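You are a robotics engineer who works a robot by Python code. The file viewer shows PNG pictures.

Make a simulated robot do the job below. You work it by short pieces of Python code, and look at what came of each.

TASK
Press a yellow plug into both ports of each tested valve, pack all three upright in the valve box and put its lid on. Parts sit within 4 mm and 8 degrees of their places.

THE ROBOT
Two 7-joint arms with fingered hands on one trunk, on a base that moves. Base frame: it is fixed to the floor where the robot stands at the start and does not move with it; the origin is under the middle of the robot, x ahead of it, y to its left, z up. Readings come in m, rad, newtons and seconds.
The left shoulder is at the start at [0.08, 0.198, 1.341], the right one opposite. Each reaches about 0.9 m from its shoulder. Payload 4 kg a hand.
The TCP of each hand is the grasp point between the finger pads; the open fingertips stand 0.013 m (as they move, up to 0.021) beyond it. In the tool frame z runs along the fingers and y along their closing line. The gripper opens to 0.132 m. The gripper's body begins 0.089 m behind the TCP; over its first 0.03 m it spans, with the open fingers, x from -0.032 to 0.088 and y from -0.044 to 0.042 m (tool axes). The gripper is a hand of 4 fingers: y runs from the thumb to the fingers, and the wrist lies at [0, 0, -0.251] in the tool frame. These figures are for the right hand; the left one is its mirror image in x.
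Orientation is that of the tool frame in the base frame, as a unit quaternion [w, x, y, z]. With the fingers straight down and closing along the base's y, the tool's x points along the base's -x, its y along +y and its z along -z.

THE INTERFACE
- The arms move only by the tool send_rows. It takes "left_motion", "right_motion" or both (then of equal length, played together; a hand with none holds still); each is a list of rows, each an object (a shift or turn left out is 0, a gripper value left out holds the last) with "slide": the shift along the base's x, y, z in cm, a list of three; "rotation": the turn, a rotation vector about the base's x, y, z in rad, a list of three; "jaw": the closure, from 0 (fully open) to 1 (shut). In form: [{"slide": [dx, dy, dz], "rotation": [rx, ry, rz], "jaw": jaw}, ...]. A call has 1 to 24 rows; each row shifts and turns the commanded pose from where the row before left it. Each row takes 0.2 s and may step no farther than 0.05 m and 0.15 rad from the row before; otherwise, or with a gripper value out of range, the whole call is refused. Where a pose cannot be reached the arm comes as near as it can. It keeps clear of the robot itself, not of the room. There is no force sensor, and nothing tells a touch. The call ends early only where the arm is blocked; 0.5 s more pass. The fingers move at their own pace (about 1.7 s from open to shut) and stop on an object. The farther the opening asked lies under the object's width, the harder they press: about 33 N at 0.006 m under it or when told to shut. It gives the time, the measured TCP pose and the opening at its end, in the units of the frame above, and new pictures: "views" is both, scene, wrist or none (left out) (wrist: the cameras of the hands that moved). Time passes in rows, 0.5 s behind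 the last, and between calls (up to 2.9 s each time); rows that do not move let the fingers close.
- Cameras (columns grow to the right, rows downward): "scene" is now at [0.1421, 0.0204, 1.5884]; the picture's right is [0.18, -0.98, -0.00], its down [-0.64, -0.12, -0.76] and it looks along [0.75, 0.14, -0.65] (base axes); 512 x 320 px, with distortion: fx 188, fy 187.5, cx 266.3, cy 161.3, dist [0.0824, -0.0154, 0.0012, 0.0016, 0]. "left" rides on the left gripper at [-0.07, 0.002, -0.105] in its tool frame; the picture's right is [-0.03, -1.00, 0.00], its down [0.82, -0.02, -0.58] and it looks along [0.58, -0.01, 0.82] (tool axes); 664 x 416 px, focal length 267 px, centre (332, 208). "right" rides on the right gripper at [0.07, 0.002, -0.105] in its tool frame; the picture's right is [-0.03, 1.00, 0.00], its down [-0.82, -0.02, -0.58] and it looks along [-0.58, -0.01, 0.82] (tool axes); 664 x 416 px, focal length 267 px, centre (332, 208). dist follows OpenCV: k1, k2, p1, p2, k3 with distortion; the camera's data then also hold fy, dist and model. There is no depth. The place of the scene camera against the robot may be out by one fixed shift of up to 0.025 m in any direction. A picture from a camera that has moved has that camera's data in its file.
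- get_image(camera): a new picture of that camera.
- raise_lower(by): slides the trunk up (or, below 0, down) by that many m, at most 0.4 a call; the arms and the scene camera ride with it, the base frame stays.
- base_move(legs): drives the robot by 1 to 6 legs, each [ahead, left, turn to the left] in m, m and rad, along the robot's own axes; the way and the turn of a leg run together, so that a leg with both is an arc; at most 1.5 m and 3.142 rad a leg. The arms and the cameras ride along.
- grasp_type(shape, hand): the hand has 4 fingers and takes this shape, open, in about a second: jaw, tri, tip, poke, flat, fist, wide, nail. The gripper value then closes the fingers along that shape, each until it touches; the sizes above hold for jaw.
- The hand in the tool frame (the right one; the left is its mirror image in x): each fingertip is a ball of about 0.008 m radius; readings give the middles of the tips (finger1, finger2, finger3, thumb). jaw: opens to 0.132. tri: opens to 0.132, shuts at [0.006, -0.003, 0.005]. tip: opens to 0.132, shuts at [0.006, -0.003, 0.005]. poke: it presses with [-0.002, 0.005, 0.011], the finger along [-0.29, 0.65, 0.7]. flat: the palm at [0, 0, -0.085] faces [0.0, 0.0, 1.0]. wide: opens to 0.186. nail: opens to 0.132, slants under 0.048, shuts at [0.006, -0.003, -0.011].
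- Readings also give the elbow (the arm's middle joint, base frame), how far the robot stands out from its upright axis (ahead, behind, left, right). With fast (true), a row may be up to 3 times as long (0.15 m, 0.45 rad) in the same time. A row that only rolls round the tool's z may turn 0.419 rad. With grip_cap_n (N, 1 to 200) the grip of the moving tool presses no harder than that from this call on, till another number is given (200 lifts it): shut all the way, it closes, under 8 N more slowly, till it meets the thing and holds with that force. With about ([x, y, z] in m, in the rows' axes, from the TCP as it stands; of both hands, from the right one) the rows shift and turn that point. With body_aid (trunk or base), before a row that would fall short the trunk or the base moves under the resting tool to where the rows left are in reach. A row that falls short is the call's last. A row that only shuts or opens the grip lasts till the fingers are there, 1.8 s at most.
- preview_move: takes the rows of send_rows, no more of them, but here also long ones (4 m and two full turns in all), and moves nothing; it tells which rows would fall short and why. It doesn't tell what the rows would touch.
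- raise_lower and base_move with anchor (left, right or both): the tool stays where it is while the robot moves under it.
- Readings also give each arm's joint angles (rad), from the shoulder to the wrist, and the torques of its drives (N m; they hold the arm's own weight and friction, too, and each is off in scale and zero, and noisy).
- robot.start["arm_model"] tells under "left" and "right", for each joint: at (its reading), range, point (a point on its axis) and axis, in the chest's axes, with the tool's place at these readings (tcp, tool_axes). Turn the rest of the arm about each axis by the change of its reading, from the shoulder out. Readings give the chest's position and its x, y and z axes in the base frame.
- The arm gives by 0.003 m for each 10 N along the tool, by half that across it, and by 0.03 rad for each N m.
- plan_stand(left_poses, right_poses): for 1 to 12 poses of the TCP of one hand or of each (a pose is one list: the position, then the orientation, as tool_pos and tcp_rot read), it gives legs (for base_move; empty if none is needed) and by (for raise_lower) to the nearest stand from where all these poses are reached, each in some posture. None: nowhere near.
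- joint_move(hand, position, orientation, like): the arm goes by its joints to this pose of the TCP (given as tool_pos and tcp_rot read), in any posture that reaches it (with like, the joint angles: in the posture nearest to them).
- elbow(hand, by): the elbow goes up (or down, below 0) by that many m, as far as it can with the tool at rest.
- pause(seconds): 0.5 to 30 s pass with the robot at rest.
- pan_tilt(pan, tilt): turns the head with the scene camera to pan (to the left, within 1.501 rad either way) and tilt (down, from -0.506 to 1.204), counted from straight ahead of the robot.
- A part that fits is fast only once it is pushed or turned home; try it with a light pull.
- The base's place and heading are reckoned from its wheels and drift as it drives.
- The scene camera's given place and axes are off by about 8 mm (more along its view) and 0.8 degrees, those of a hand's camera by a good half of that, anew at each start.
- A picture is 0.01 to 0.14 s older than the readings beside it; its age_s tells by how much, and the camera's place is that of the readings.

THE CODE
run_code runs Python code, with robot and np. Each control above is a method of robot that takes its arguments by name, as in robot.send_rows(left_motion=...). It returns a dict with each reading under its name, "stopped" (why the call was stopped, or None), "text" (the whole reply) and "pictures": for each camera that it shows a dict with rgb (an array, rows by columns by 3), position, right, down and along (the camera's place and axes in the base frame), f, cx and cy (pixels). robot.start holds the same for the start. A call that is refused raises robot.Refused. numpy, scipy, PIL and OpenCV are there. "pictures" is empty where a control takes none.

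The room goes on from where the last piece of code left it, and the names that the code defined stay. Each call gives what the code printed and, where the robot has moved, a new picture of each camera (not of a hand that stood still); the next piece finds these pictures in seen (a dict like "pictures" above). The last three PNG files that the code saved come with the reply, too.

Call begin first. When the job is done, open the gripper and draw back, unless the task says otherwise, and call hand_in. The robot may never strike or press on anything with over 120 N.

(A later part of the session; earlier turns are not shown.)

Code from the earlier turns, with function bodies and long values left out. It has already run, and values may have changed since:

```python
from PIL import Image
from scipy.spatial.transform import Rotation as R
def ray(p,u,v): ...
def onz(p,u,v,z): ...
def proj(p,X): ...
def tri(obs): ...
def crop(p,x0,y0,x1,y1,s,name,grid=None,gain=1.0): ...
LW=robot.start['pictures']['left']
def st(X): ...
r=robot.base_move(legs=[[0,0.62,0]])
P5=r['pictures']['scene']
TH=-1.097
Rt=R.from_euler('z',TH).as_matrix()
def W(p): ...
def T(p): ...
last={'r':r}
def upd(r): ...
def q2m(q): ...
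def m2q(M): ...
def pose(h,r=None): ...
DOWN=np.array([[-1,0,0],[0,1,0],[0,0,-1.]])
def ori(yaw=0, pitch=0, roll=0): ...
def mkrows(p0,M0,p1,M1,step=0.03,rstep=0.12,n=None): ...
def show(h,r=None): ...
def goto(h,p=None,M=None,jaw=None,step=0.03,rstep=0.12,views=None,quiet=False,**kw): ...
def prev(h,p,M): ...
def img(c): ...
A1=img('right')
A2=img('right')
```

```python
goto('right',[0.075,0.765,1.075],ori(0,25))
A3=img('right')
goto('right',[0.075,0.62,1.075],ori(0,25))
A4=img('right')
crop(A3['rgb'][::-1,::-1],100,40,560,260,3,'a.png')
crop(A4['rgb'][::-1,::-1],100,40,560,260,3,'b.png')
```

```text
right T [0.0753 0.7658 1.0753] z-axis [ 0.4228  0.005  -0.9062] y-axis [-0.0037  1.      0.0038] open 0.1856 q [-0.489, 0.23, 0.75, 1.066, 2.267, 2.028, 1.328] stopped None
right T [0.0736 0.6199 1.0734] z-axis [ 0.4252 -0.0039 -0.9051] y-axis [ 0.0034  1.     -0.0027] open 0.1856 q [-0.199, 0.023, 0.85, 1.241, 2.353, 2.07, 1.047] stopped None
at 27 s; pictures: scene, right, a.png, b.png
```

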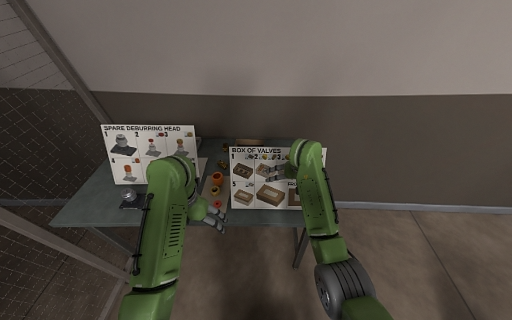

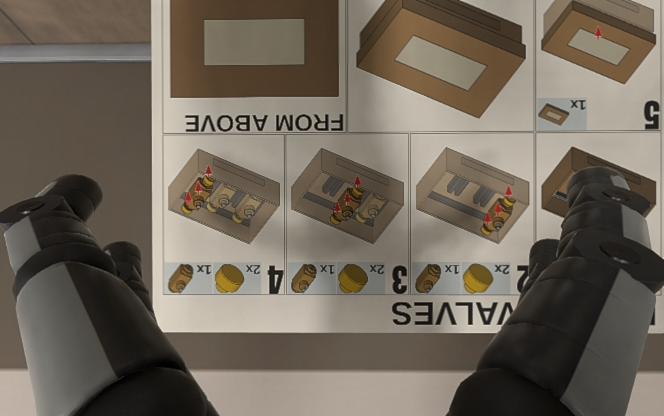

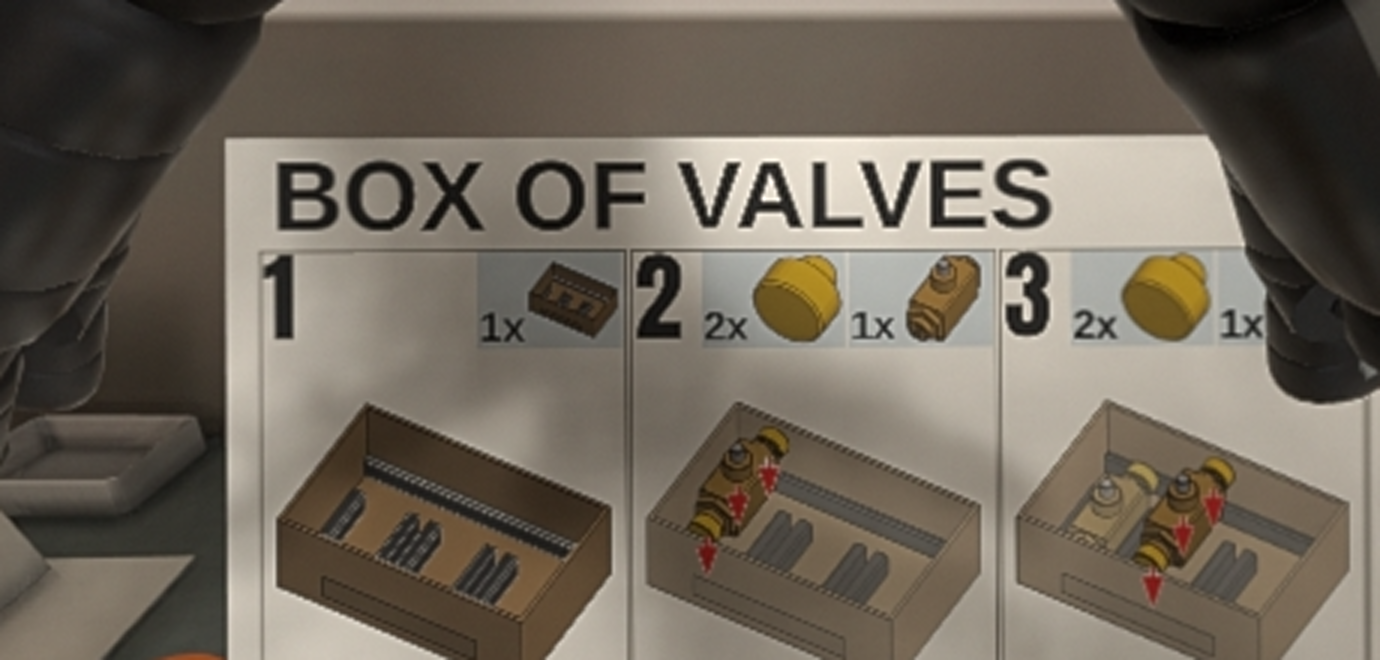

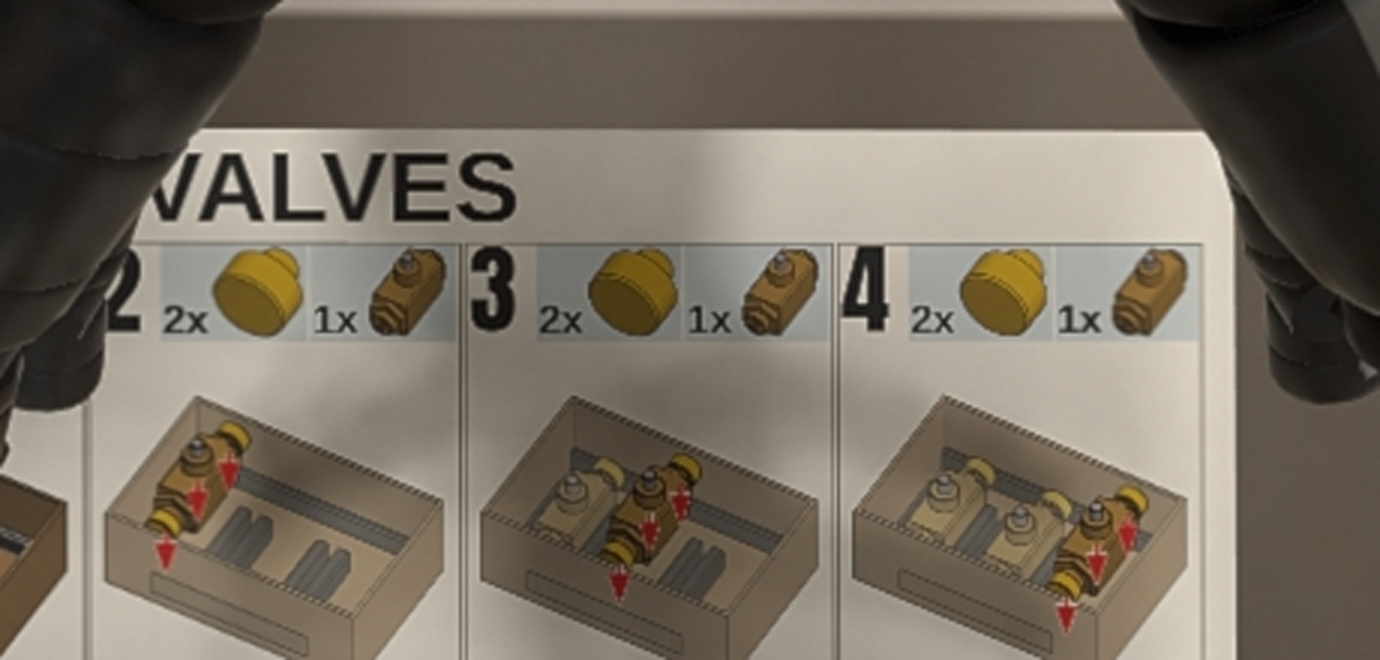

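```python
goto('right',[-0.08,0.56,1.10],ori(0,25))
AM=robot.start['arm_model']
def fk(h,q):
    m=AM[h]; Rm=np.eye(3); t=np.zeros(3); pts=[]; axs=[]
    for i in range(7):
        p=np.array(m['point'][i]); ax=np.array(m['axis'][i]); ax=ax/np.linalg.norm(ax)
        pts.append(Rm@p+t); axs.append(Rm@ax)
        Ri=R.from_rotvec(ax*(q[i]-m['at'][i])).as_matrix()
        t=Rm@(p-Ri@p)+t; Rm=Rm@Ri
    return Rm@np.array(m['tcp'])+t, Rm@np.array(m['tool_axes']).T, np.array(pts), np.array(axs)
def chest(r=None):
    r=r or last['r']; return np.array(r['chest position']),np.array(r['chest axes']).T
def armpts(h,r=None):
    r=r or last['r']; c,C=chest(r); p,M,pts,_=fk(h,r[h+'_joint angles'])
    return np.array([T(C@x+c) for x in list(pts)+[p]])
print(armpts('right')); print(T(last['r']['right_elbow']))
print(prev('left',[-0.08,1.05,1.08],ori(170,15)))
print(prev('left',[-0.08,1.05,1.08],ori(-170,15)))
```

```text
right T [-0.0802  0.5585  1.1017] z-axis [ 0.4248  0.0011 -0.9053] y-axis [-0.0002  1.      0.0011] open 0.1856 q [-0.086, -0.606, 1.119, 1.759, 2.25, 2.321, 0.787] stopped None
[[-0.4618  0.5319  1.5273]
 [-0.4618  0.5319  1.4272]
 [-0.557   0.5233  1.2892]
 [-0.4436  0.5336  1.1606]
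 [-0.3462  0.5423  1.1961]
 [-0.1883  0.5565  1.33  ]
 [-0.1586  0.5567  1.2666]
 [-0.0816  0.5572  1.1025]]
[-0.4445  0.5317  1.1591]
every row is in reach
left fingertips at the last pose, as now bent (base frame): [[0.822, 0.545, 1.068], [0.832, 0.512, 1.077], [0.973, 0.556, 1.083], [0.963, 0.589, 1.074]]
left hand would fall short: row 1, 2, 3, 4, 5, 6, 7, 8, 9, 10 (row 1: joint 3, 7 at its end (1 is at the shoulder); short by 0.003 m and 0.052 rad; another posture of the arm reaches the last pose; with body_aid the robot looks for a place from which the rows are in reach)
left fingertips at the last pose, as now bent (base frame): [[0.828, 0.52, 1.075], [0.849, 0.493, 1.084], [0.968, 0.581, 1.077], [0.947, 0.609, 1.068]]
at 29 s; pictures: scene, right
```

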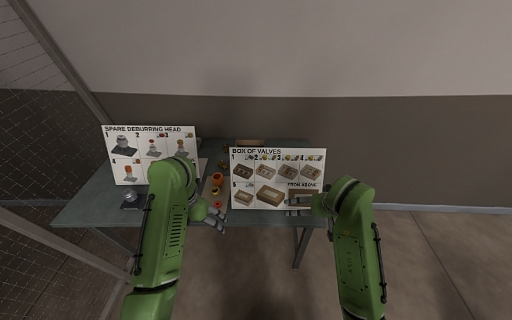

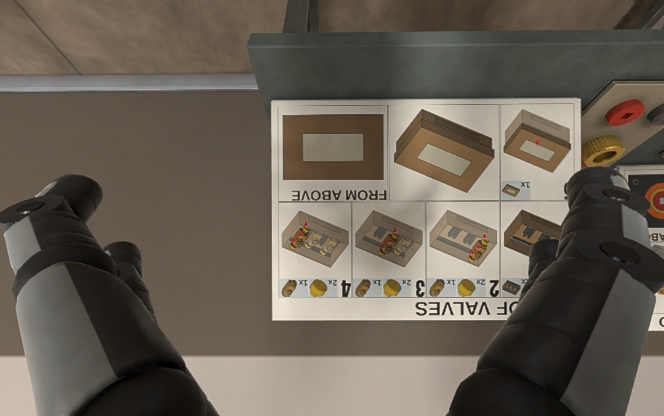

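```python
goto('left',[-0.08,0.98,1.09],ori(170,15))
r=upd(robot.base_move(legs=[[0.03,0.24,0]])); print(r['stopped'],T(list(r['robot x, y, heading'][:2])+[0]))
P6=r['pictures']['scene']
upd(robot.grasp_type(shape='wide',hand='left'))
goto('left',[0.05,1.215,0.95],ori(180,0))
B1=img('left')
crop(B1['rgb'][::-1,::-1],0,0,664,416,2,'a.png')
crop(P6,150,80,380,260,5,'b.png',20,1.2)
```

```text
left T [-0.0817  0.9816  1.0906] z-axis [ 0.251   0.0027 -0.968 ] y-axis [-0.1694 -0.9844 -0.0467] open 0.1319 q [0.157, -0.454, 1.124, 1.571, 2.094, 2.632, 0.164] stopped None
None [-0.5133  0.977   0.    ]
left T [0.0533 1.2169 0.951 ] z-axis [ 0.  0. -1.] y-axis [-0.0013 -1.      0.    ] open 0.1849 q [0.093, 0.215, 0.557, 1.028, 2.33, 2.257, 0.667] stopped None
at 42 s; pictures: scene, right, left, a.png, b.png
```

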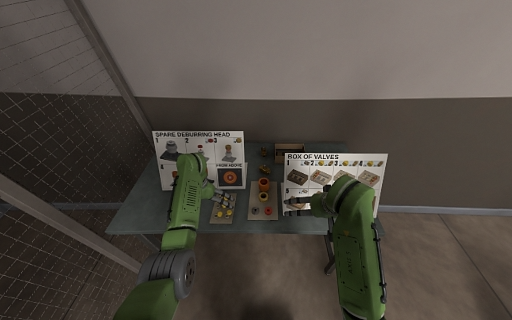

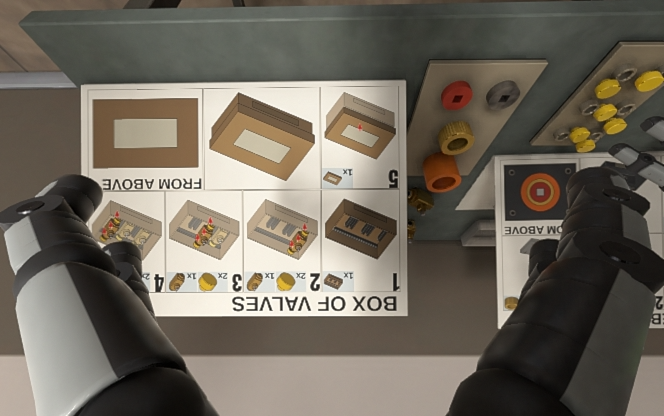

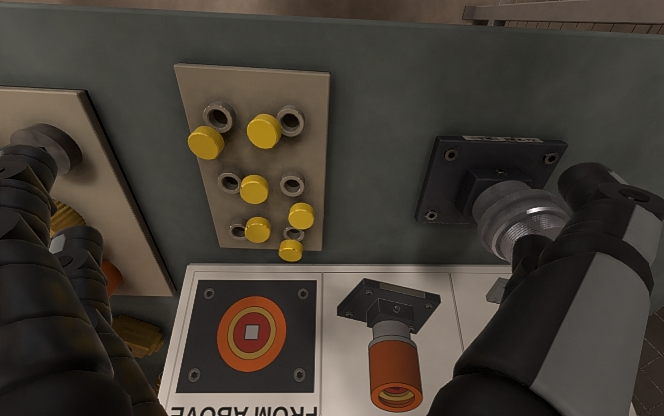

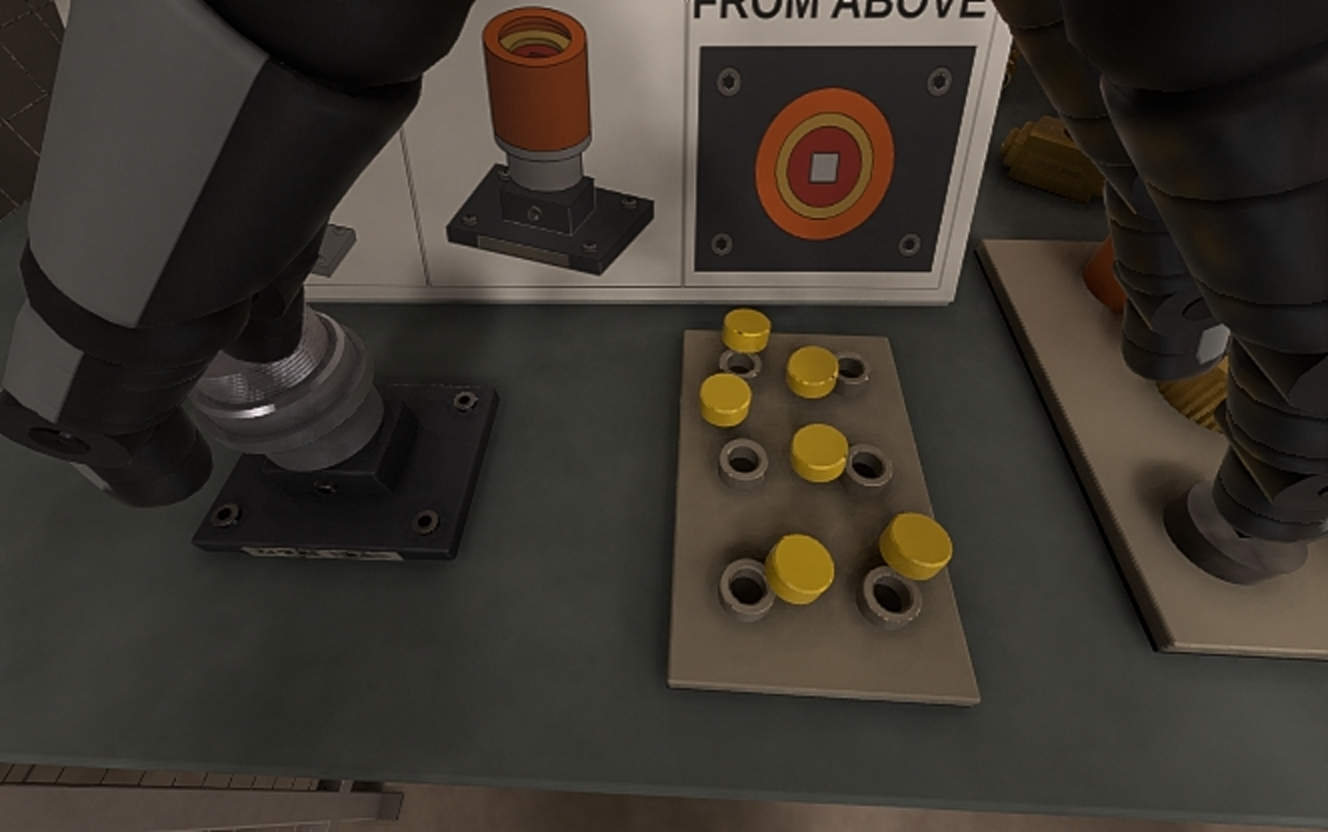

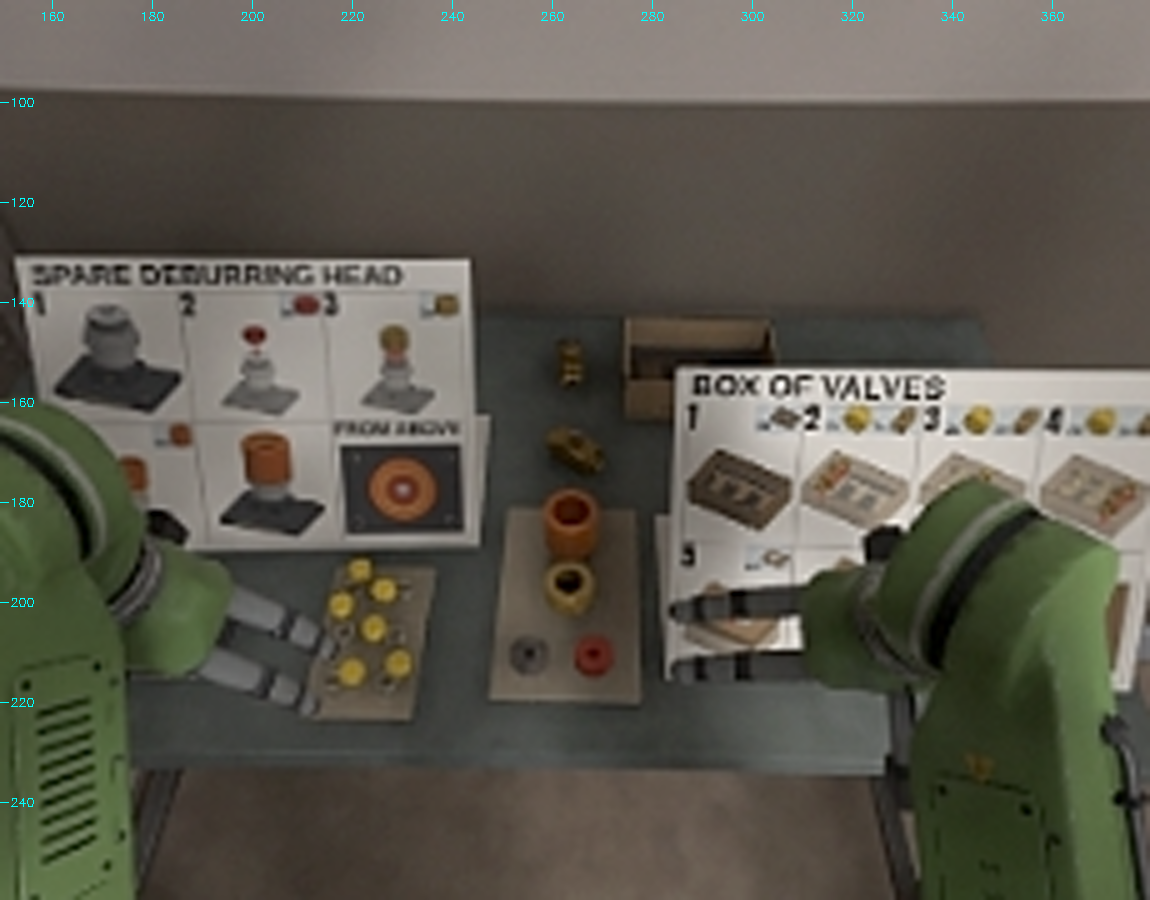

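```python
goto('left',[0.03,1.20,0.98],ori(180,0))
upd(robot.grasp_type(shape='jaw',hand='left'))
B2=img('left')
goto('left',[0.09,1.21,0.95],ori(180,-15))
B3=img('left')
goto('left',[-0.005,1.215,0.915],ori(180,35))
B4=img('left')
for nm,A in (('a.png',B2),('b.png',B3),('c.png',B4)):
    crop(A['rgb'][::-1,::-1],0,0,664,416,2,nm)
```

```text
left T [0.0254 1.1981 0.9811] z-axis [ 0.0045  0.0004 -1.    ] y-axis [-0.0013 -1.     -0.0004] open 0.1849 q [0.059, 0.077, 0.705, 1.117, 2.211, 2.428, 0.581] stopped None
left T [0.0912 1.2112 0.9487] z-axis [-0.2584  0.0049 -0.966 ] y-axis [-0.0024 -1.     -0.0045] open 0.132 q [0.066, 0.836, 0.159, 0.492, 2.36, 2.169, 0.745] stopped None
left T [-0.0049  1.216   0.9165] z-axis [ 0.5781 -0.001  -0.816 ] y-axis [-0.0045 -1.     -0.0019] open 0.132 q [0.155, -0.372, 0.393, 1.733, 2.859, 1.351, 1.019] stopped None
at 47 s; pictures: scene, left, a.png, b.png, c.png
```

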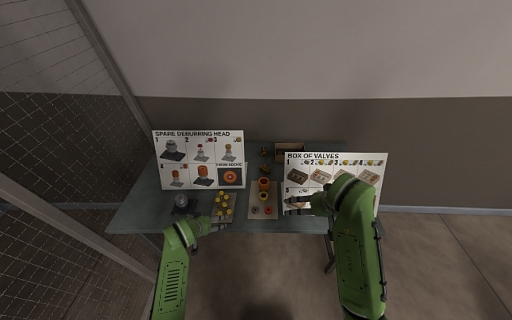

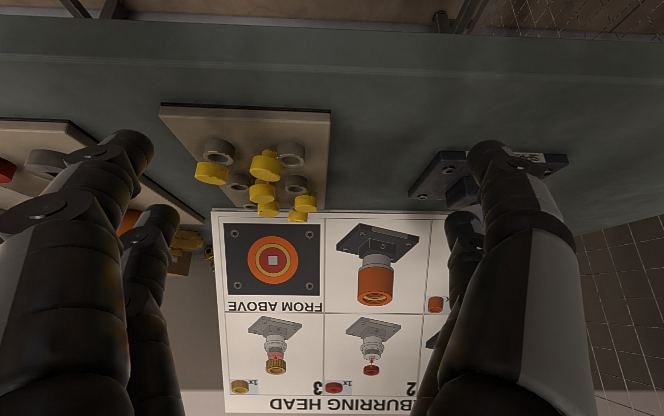

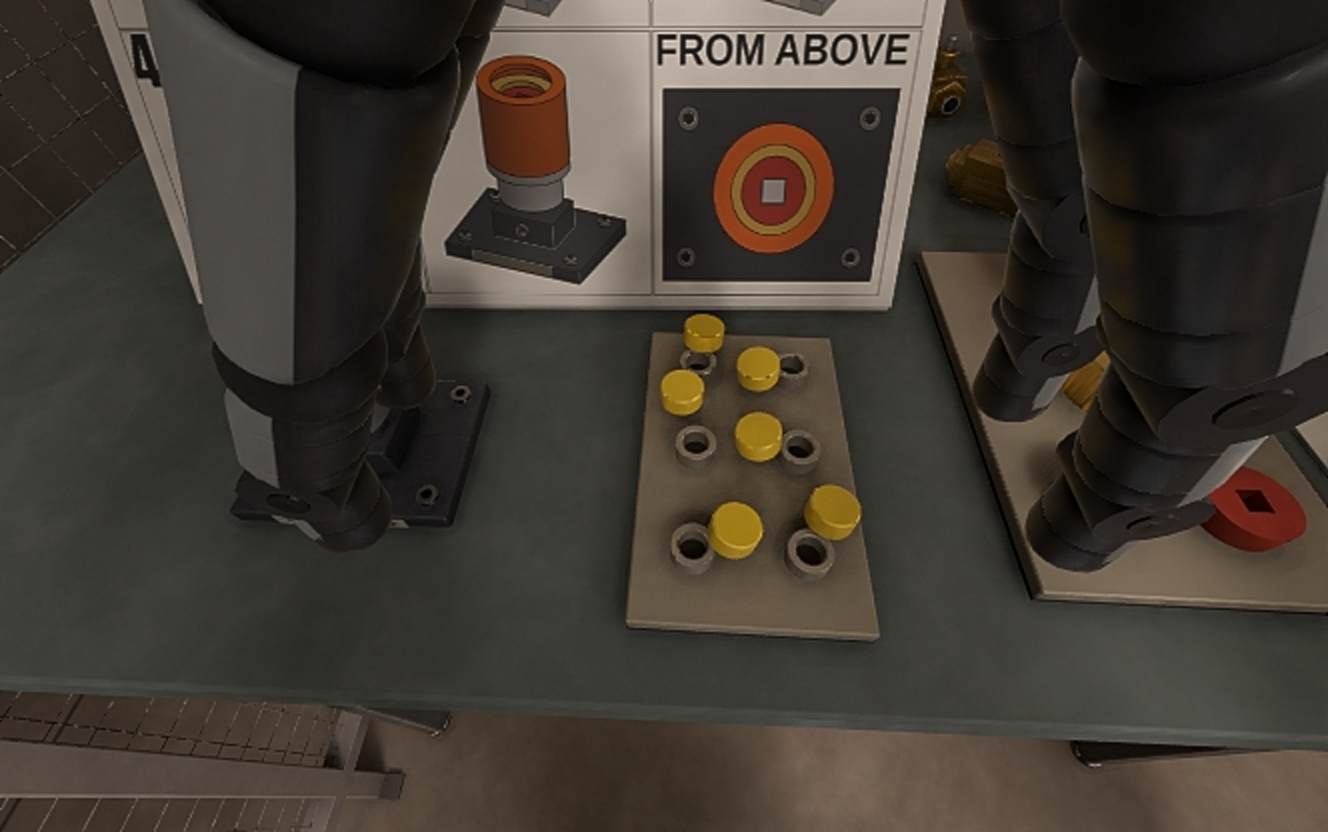

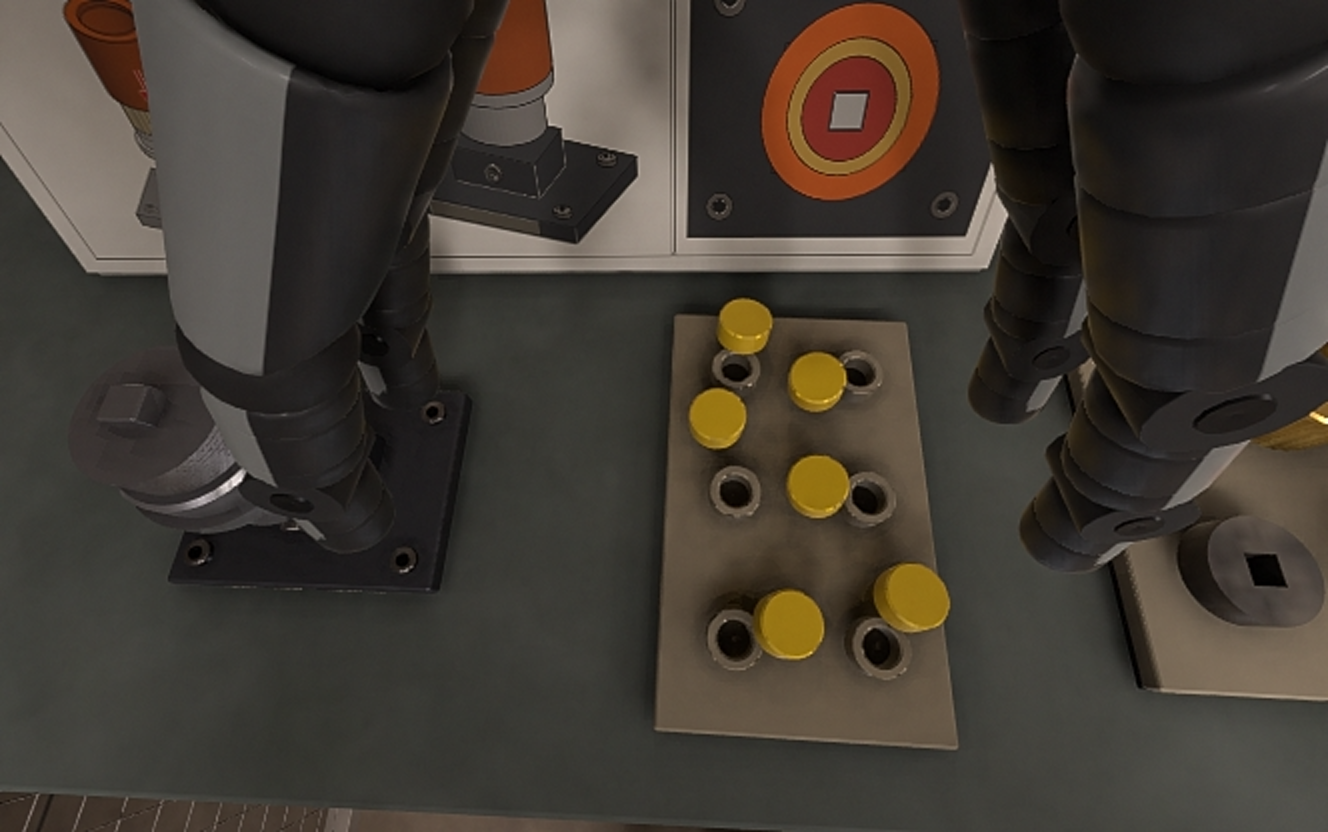

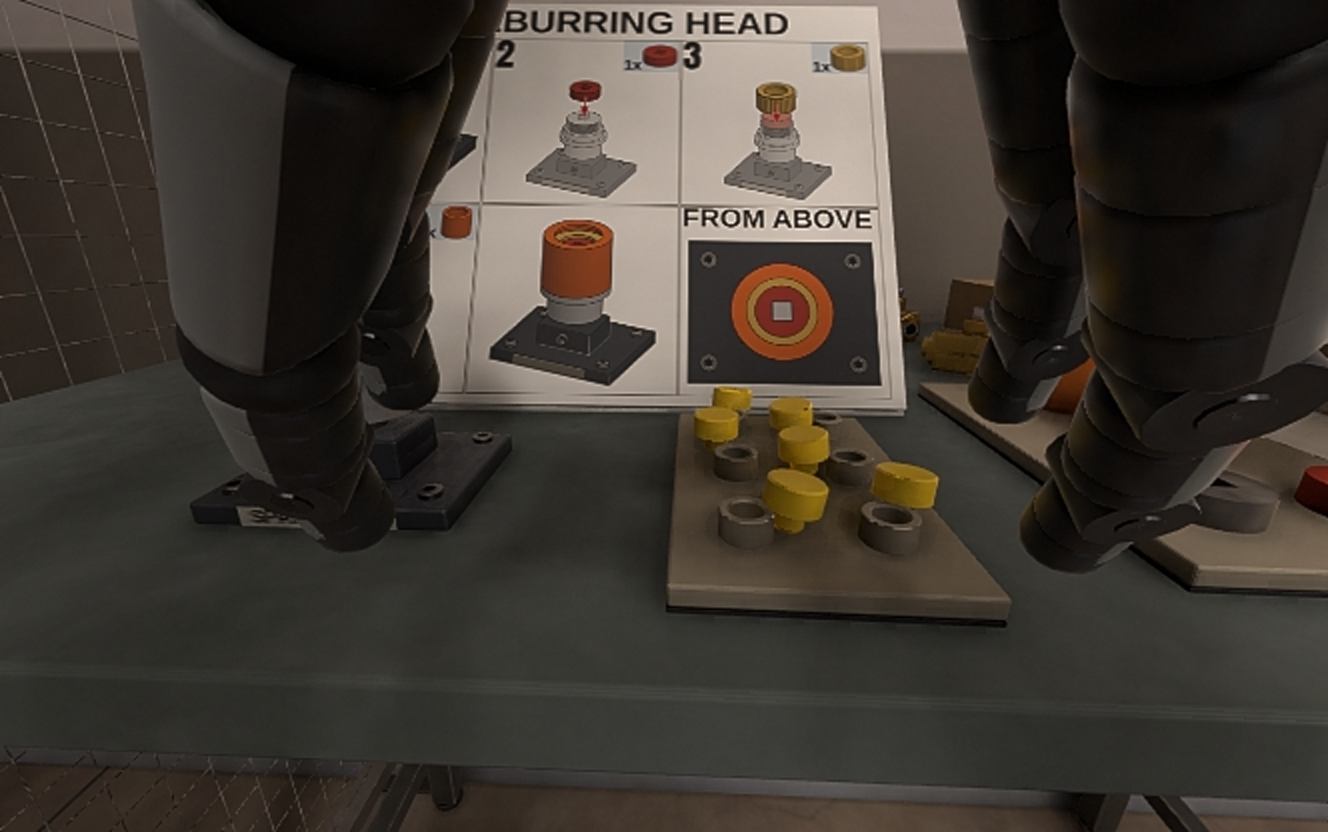

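```python
def uf(x,y,s=2,x0=0,y0=0): return (663-((x+0.5)/s-0.5+x0), 415-((y+0.5)/s-0.5+y0))
def triT(obs):
    X,e=tri(obs); return T(X),np.round(np.array(e)*1000,1)
pl={'n_l':[(800,561),(736,525),(790,622),(796,482)],'n_r':[(918,540),(834,506),(913,595),(906,471)],
'm_r':[(819,446),(758,431),(818,483),(804,434)],'m_l':[(725,394),(682,386),(717,414),(716,415)],
'f_r':[(812,366),(758,363),(817,376),(791,405)],'f_l':[(747,323),(704,326),(745,319),(732,393)]}
for k,v in pl.items():
    print(k,triT([(B,*uf(*p)) for B,p in zip((B1,B2,B3,B4),v)]))
print('plate nl',triT([(B,*uf(*p)) for B,p in zip((B1,B2,B3,B4),[(669,683),(627,622),(656,728),(668,585)])]))
print('plate nr',triT([(B,*uf(*p)) for B,p in zip((B1,B2,B3,B4),[(979,698),(878,633),(958,746),(1009,601)])]))
print('card2 br',triT([(B,*uf(*p)) for B,p in zip((B1,B2,B3,B4),[(953,303),(891,308),(990,270),(905,412)])]))
print('card2 tr',triT([(B4,*uf(877,7)),(P6,243.5,131)]))
print('card1 bl',triT([(A1,*uf(175,659)),(A2,*uf(421,657))]))
print('card1 br',triT([(A1,*uf(928,653)),(A2,*uf(1158,657))]))
print('card1 tl',triT([(A3,*uf(226,139,3,100,40)),(A2,*uf(424,127))]))
print('card1 tr',triT([(A4,*uf(1236,131,3,100,40)),(A1,*uf(928,118))]))
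print('table corner',triT([(A1,*uf(1020,797)),(A2,*uf(1298,797))]))
for z in (0.2,0.3): print(onz(LW,342,195,z),onz(LW,415,197,z),onz(LW,380,116,z))
```

```text
n_l (array([0.0489, 1.1691, 0.8757]), array([0.6, 0.7, 0.8, 0.3]))
n_r (array([0.058 , 1.1269, 0.8764]), array([0.4, 0.5, 0.7, 0.3]))
m_r (array([0.0964, 1.1557, 0.8754]), array([0.4, 0.8, 0.8, 0.3]))
m_l (array([0.1232, 1.1918, 0.8739]), array([0.5, 0.4, 0.6, 0.3]))
f_r (array([0.1395, 1.1523, 0.8743]), array([0.5, 0.8, 1. , 0.4]))
f_l (array([0.1669, 1.1794, 0.8721]), array([0.1, 0.6, 0.5, 0. ]))
plate nl (array([0.0132, 1.2135, 0.8577]), array([0.4, 0.4, 0.9, 0.6]))
plate nr (array([0.0111, 1.1114, 0.8571]), array([0.1, 0.5, 1.6, 1. ]))
card2 br (array([0.2088, 1.0595, 0.849 ]), array([0.2, 0.9, 2.4, 1.7]))
card2 tr (array([0.3563, 1.0762, 1.1198]), array([11., 11.]))
card1 bl (array([0.0552, 0.8905, 0.8669]), array([1., 1.]))
card1 br (array([0.0522, 0.4745, 0.858 ]), array([0.1, 0.1]))
card1 tl (array([0.2102, 0.8897, 1.1222]), array([0., 0.]))
card1 tr (array([0.2065, 0.466 , 1.1179]), array([0.3, 0.3]))
table corner (array([-0.0163,  0.4616,  0.8499]), array([0.6, 0.6]))
[-0.0927  0.1517  0.2   ] [-0.0944 -0.1419  0.2   ] [0.2214 0.0403 0.2   ]
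[-0.0291  0.1577  0.3   ] [-0.0306 -0.1033  0.3   ] [0.2501 0.0587 0.3   ]
at 47 s; pictures: none, as the robot has not moved
```

```python
from scipy.optimize import least_squares
def ik(h,p,M,base,q0=None,zc=1.425):
    # base: (a,b,yawdeg) in table frame
    C=Rt@R.from_euler('z',base[2],degrees=True).as_matrix(); c=W([base[0],base[1],zc])
    pt=C.T@(W(p)-c); Mt=C.T@M
    rng=np.array(AM[h]['range']); 
    if q0 is None: q0=np.array(last['r'][h+'_joint angles'])
    q0=np.clip(q0,rng[:,0]+0.021,rng[:,1]-0.021)
    def f(q):
        x,Mq,_,_=fk(h,q); return np.r_[(x-pt)*10,R.from_matrix(Mq@Mt.T).as_rotvec()*2,(q-q0)*0.005]
    s=least_squares(f,q0,bounds=(rng[:,0]+0.02,rng[:,1]-0.02))
    x,Mq,pts,_=fk(h,s.x)
    return s.x,np.linalg.norm(x-pt),np.linalg.norm(R.from_matrix(Mq@Mt.T).as_rotvec()),np.array([T(C@y+c) for y in list(pts)+[x]])
def segdist(P,A,B):
    best=9
    for i in range(len(P)-1):
        for t in np.linspace(0,1,15):
            x=P[i]*(1-t)+P[i+1]*t; u=np.clip((x-A)@(B-A)/((B-A)@(B-A)),0,1); best=min(best,np.linalg.norm(x-A-u*(B-A)))
    return best
C1A=np.array([0.21,0.47,1.12]);C1B=np.array([0.21,0.89,1.12]);C2A=np.array([0.356,1.06,1.12]);C2B=np.array([0.356,1.5,1.12])
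for base in [(-0.25,1.0,0),(-0.18,1.0,0),(-0.12,1.0,0)]:
    for p in [(0.46,0.82,0.87),(0.46,0.82,0.97),(0.33,0.79,0.87),(0.33,1.0,0.87),(0.48,1.0,0.87),(0.38,0.6,0.87),(0.35,0.8,1.17)]:
        q,e1,e2,P=ik('right',p,ori(0,0),base)
        print(base,p,q,round(e1,3),round(e2,3),'c1 %.3f c2 %.3f'%(segdist(P,C1A,C1B),segdist(P,C2A,C2B)))
```

```text
(-0.25, 1.0, 0) (0.46, 0.82, 0.87) [-0.0276  1.0968 -0.2111  0.3288  2.7866  1.2758  1.2433] 0.026 0.132 c1 0.078 c2 0.244
(-0.25, 1.0, 0) (0.46, 0.82, 0.97) [-0.0276  1.2515 -0.2107  0.329   2.672   1.5853  1.1287] 0.007 0.042 c1 0.147 c2 0.257
(-0.25, 1.0, 0) (0.33, 0.79, 0.87) [0.025  0.3557 0.3795 0.8004 2.5492 1.8633 0.9533] 0.0 0.0 c1 0.006 c2 0.271
(-0.25, 1.0, 0) (0.33, 1.0, 0.87) [-0.3752  0.6047  0.1937  0.6431  2.6091  1.7349  1.413 ] 0.0 0.0 c1 0.062 c2 0.065
(-0.25, 1.0, 0) (0.48, 1.0, 0.87) [-0.2944  1.1064 -0.2112  0.3288  2.8247  1.1616  1.5478] 0.049 0.235 c1 0.084 c2 0.093
(-0.25, 1.0, 0) (0.38, 0.6, 0.87) [ 0.3521  1.0851 -0.2107  0.3291  2.7493  1.3809  0.827 ] 0.007 0.036 c1 0.063 c2 0.428
(-0.25, 1.0, 0) (0.35, 0.8, 1.17) [0.0049 0.4108 1.208  0.4193 1.9196 2.7819 0.3438] 0.0 0.0 c1 0.149 c2 0.265
(-0.18, 1.0, 0) (0.46, 0.82, 0.87) [-0.0311  0.8297  0.0184  0.4836  2.67    1.5904  1.1301] 0.0 0.0 c1 0.069 c2 0.244
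(-0.18, 1.0, 0) (0.46, 0.82, 0.97) [-0.0311  0.6056  0.3645  0.7136  2.4371  2.078   0.8972] 0.0 0.0 c1 0.086 c2 0.259
(-0.18, 1.0, 0) (0.33, 0.79, 0.87) [0.0291 0.0072 0.5842 1.0407 2.4792 2.0012 0.8792] 0.0 0.0 c1 0.006 c2 0.271
(-0.18, 1.0, 0) (0.33, 1.0, 0.87) [-0.4293  0.219   0.4484  0.92    2.5136  1.9362  1.3715] 0.0 0.0 c1 0.050 c2 0.065
(-0.18, 1.0, 0) (0.48, 1.0, 0.87) [-0.3275  1.0927 -0.2111  0.3289  2.7726  1.3176  1.5286] 0.018 0.094 c1 0.101 c2 0.101
(-0.18, 1.0, 0) (0.38, 0.6, 0.87) [0.3983 0.478  0.305  0.7026 2.5813 1.7945 0.6126] 0.0 0.0 c1 0.018 c2 0.415
(-0.18, 1.0, 0) (0.35, 0.8, 1.17) [0.0056 0.0165 1.6381 0.4046 1.8637 2.8423 0.2871] 0.004 0.005 c1 0.151 c2 0.264
(-0.12, 1.0, 0) (0.46, 0.82, 0.87) [-0.0348  0.3574  0.3763  0.802   2.5491  1.8638  1.0129] 0.0 0.0 c1 0.024 c2 0.244
(-0.12, 1.0, 0) (0.46, 0.82, 0.97) [-0.0348  0.2631  0.624   0.9179  2.3196  2.2715  0.7835] 0.0 0.0 c1 0.058 c2 0.255
(-0.12, 1.0, 0) (0.33, 0.79, 0.87) [ 0.0338 -0.2456  0.6933  1.2219  2.4489  2.0567  0.8443] 0.0 0.0 c1 0.011 c2 0.271
(-0.12, 1.0, 0) (0.33, 1.0, 0.87) [-0.4888 -0.0264  0.5724  1.1041  2.4657  2.0274  1.383 ] 0.0 0.0 c1 0.043 c2 0.065
(-0.12, 1.0, 0) (0.48, 1.0, 0.87) [-0.3621  0.7785  0.0578  0.5231  2.6557  1.6263  1.4463] 0.0 0.0 c1 0.085 c2 0.102
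(-0.12, 1.0, 0) (0.38, 0.6, 0.87) [0.4481 0.1672 0.5154 0.9036 2.5134 1.9346 0.4949] 0.0 0.0 c1 0.004 c2 0.404
(-0.12, 1.0, 0) (0.35, 0.8, 1.17) [ 0.0065 -0.4243  1.6381  0.9796  1.8637  2.8423  0.2863] 0.026 0.139 c1 0.155 c2 0.262
at 47 s; pictures: none, as the robot has not moved
```

```python
goto('left',[-0.06,1.215,1.0],ori(180,25))
goto('left',[-0.07,1.25,1.15],ori(180,40))
print(prev('right',[0.0,0.90,1.22],ori(0,25)))
print(prev('right',[0.05,0.90,1.22],ori(0,10)))
goto('right',[0.0,0.90,1.22],ori(0,25))
print(armpts('right'));print(armpts('left'))
```

```text
left T [-0.0598  1.2132  0.9977] z-axis [ 0.4254 -0.0019 -0.905 ] y-axis [ 0.0053 -1.      0.0046] open 0.132 q [0.157, -0.499, 0.649, 1.899, 2.562, 1.972, 0.792] stopped None
left T [-0.07    1.2488  1.1543] z-axis [ 0.6361 -0.0009 -0.7716] y-axis [ 0.0015 -1.      0.0024] open 0.132 q [0.367, -0.59, 0.899, 2.14, 2.58, 2.236, 0.539] stopped None
every row is in reach
right fingertips at the last pose, as now bent (base frame): [[0.881, 0.476, 1.223], [0.896, 0.446, 1.239], [0.714, 0.354, 1.239], [0.7, 0.384, 1.225]]
every row is in reach
right fingertips at the last pose, as now bent (base frame): [[0.904, 0.429, 1.229], [0.92, 0.398, 1.235], [0.739, 0.305, 1.235], [0.723, 0.337, 1.231]]
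right T [-0.0008  0.9011  1.2197] z-axis [ 0.4242 -0.0032 -0.9056] y-axis [ 0.0074  1.     -0.    ] open 0.1856 q [-0.367, -0.309, 1.532, 1.203, 1.829, 2.693, 0.695] stopped None
[[-0.4334  0.778   1.5252]
 [-0.4334  0.778   1.4251]
 [-0.481   0.7596  1.2652]
 [-0.3221  0.8205  1.2418]
 [-0.237   0.8531  1.2918]
 [-0.1098  0.9018  1.4484]
 [-0.0802  0.9017  1.385 ]
 [-0.0036  0.9013  1.2207]]
[[-0.4328  1.1731  1.525 ]
 [-0.4328  1.1731  1.4249]
 [-0.5203  1.1395  1.2857]
 [-0.4408  1.1698  1.1365]
 [-0.3567  1.2021  1.1885]
 [-0.233   1.2495  1.3483]
 [-0.1883  1.2493  1.2944]
 [-0.0726  1.2489  1.1547]]
at 51 s; pictures: scene, right, left
```

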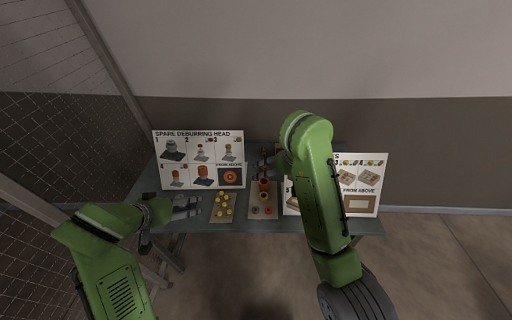

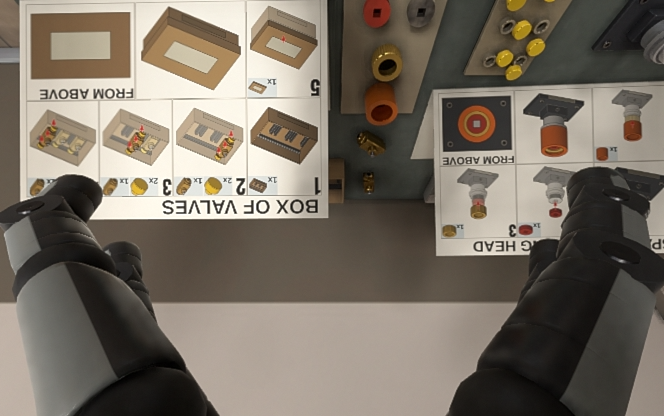

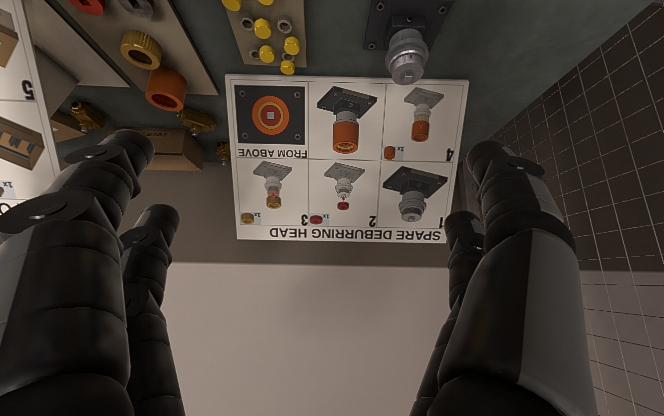

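```python
def baseT():
    x=last['r']['robot x, y, heading']; p=T([x[0],x[1],0]); return np.array([p[0],p[1],np.degrees(x[2]-TH)])
r=upd(robot.base_move(legs=[[0.28,0.06,0]])); print(r['stopped'],baseT())
P7=r['pictures']['scene']
goto('right',[0.42,0.90,1.19],ori(0,-5))
C1=img('right')
print(armpts('right'))
crop(C1['rgb'][::-1,::-1],0,0,664,416,2,'a.png',gain=1.3)
crop(P7,150,80,380,260,5,'b.png',20,1.2)
```

```text
None [-0.2343  1.0331 -0.4011]
right T [0.4155 0.8982 1.1906] z-axis [-0.087   0.0008 -0.9962] y-axis [0.0024 1.     0.0006] open 0.1856 q [-0.12, 0.871, 0.785, 0.267, 2.018, 2.681, 0.557] stopped None
[[-0.1516  0.8324  1.5299]
 [-0.1517  0.8324  1.4298]
 [-0.0242  0.8467  1.3216]
 [ 0.139   0.8654  1.3716]
 [ 0.2424  0.877   1.3715]
 [ 0.436   0.899   1.4429]
 [ 0.4301  0.8989  1.3731]
 [ 0.4149  0.8986  1.1924]]
at 56 s; pictures: scene, right, left, a.png, b.png
```

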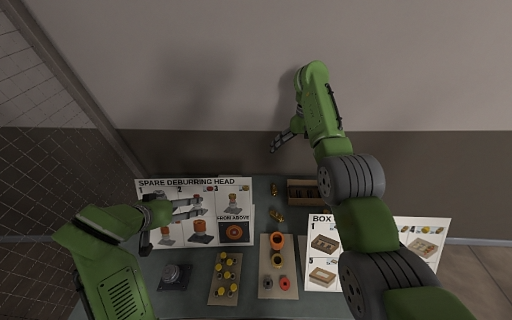

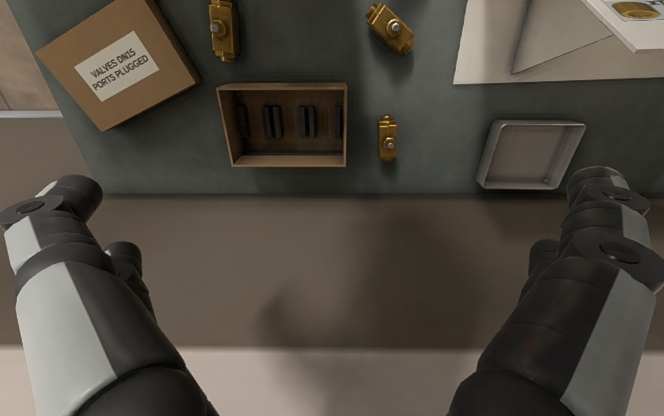

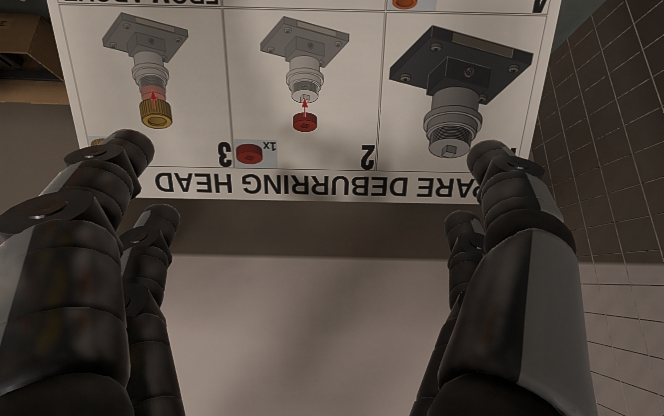

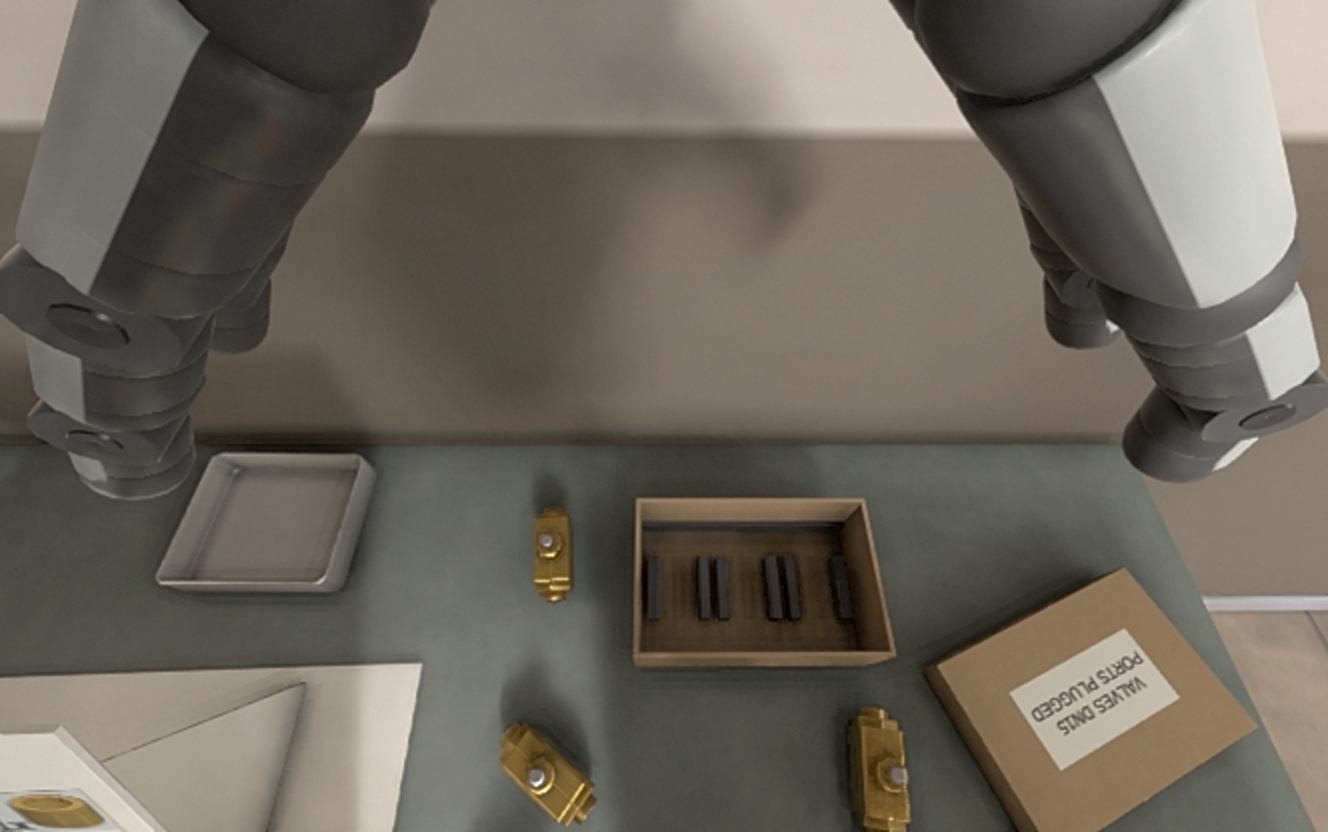

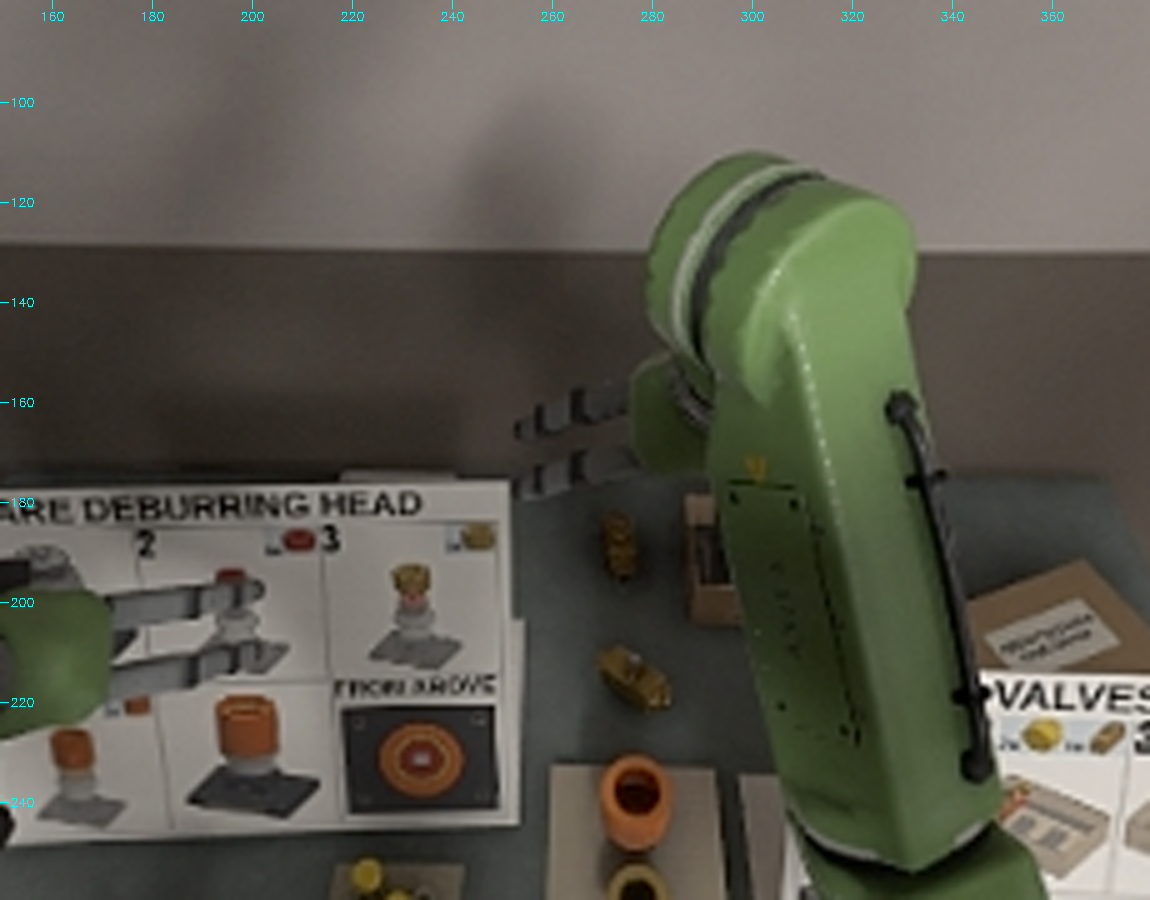

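```python
def clr(h='right'):
    P=armpts(h); return 'c1 %.3f c2 %.3f'%(segdist(P,C1A,C1B),segdist(P,C2A,C2B))
upd(robot.grasp_type(shape='jaw',hand='right'))
goto('right',[0.44,0.83,1.06],ori(0,0)); print(clr())
C2=img('right')
goto('right',[0.40,0.93,1.03],ori(0,0)); print(clr())
C3=img('right')
goto('right',[0.33,0.955,1.03],ori(0,-10)); print(clr())
C4=img('right')
for nm,A in (('a.png',C2),('b.png',C3),('c.png',C4)):
    crop(A['rgb'][::-1,::-1],0,0,664,416,2,nm,gain=1.3)
```

```text
right T [0.4401 0.8297 1.0604] z-axis [-0.0031  0.0051 -1.    ] y-axis [0.0013 1.     0.0051] open 0.132 q [0.0, 0.775, 0.41, 0.611, 2.334, 2.257, 0.752] stopped None
c1 0.149 c2 0.246
right T [0.4029 0.928  1.0269] z-axis [-0.002  -0.0082 -1.    ] y-axis [ 0.0013  1.     -0.0082] open 0.132 q [-0.18, 0.586, 0.475, 0.763, 2.293, 2.299, 0.904] stopped None
c1 0.109 c2 0.140
right T [0.3275 0.9553 1.0323] z-axis [-0.1669  0.0052 -0.986 ] y-axis [-0.0029  1.      0.0058] open 0.132 q [-0.236, 0.387, 0.747, 0.703, 2.072, 2.66, 0.698] stopped None
c1 0.114 c2 0.107
at 61 s; pictures: scene, right, a.png, b.png, c.png
```

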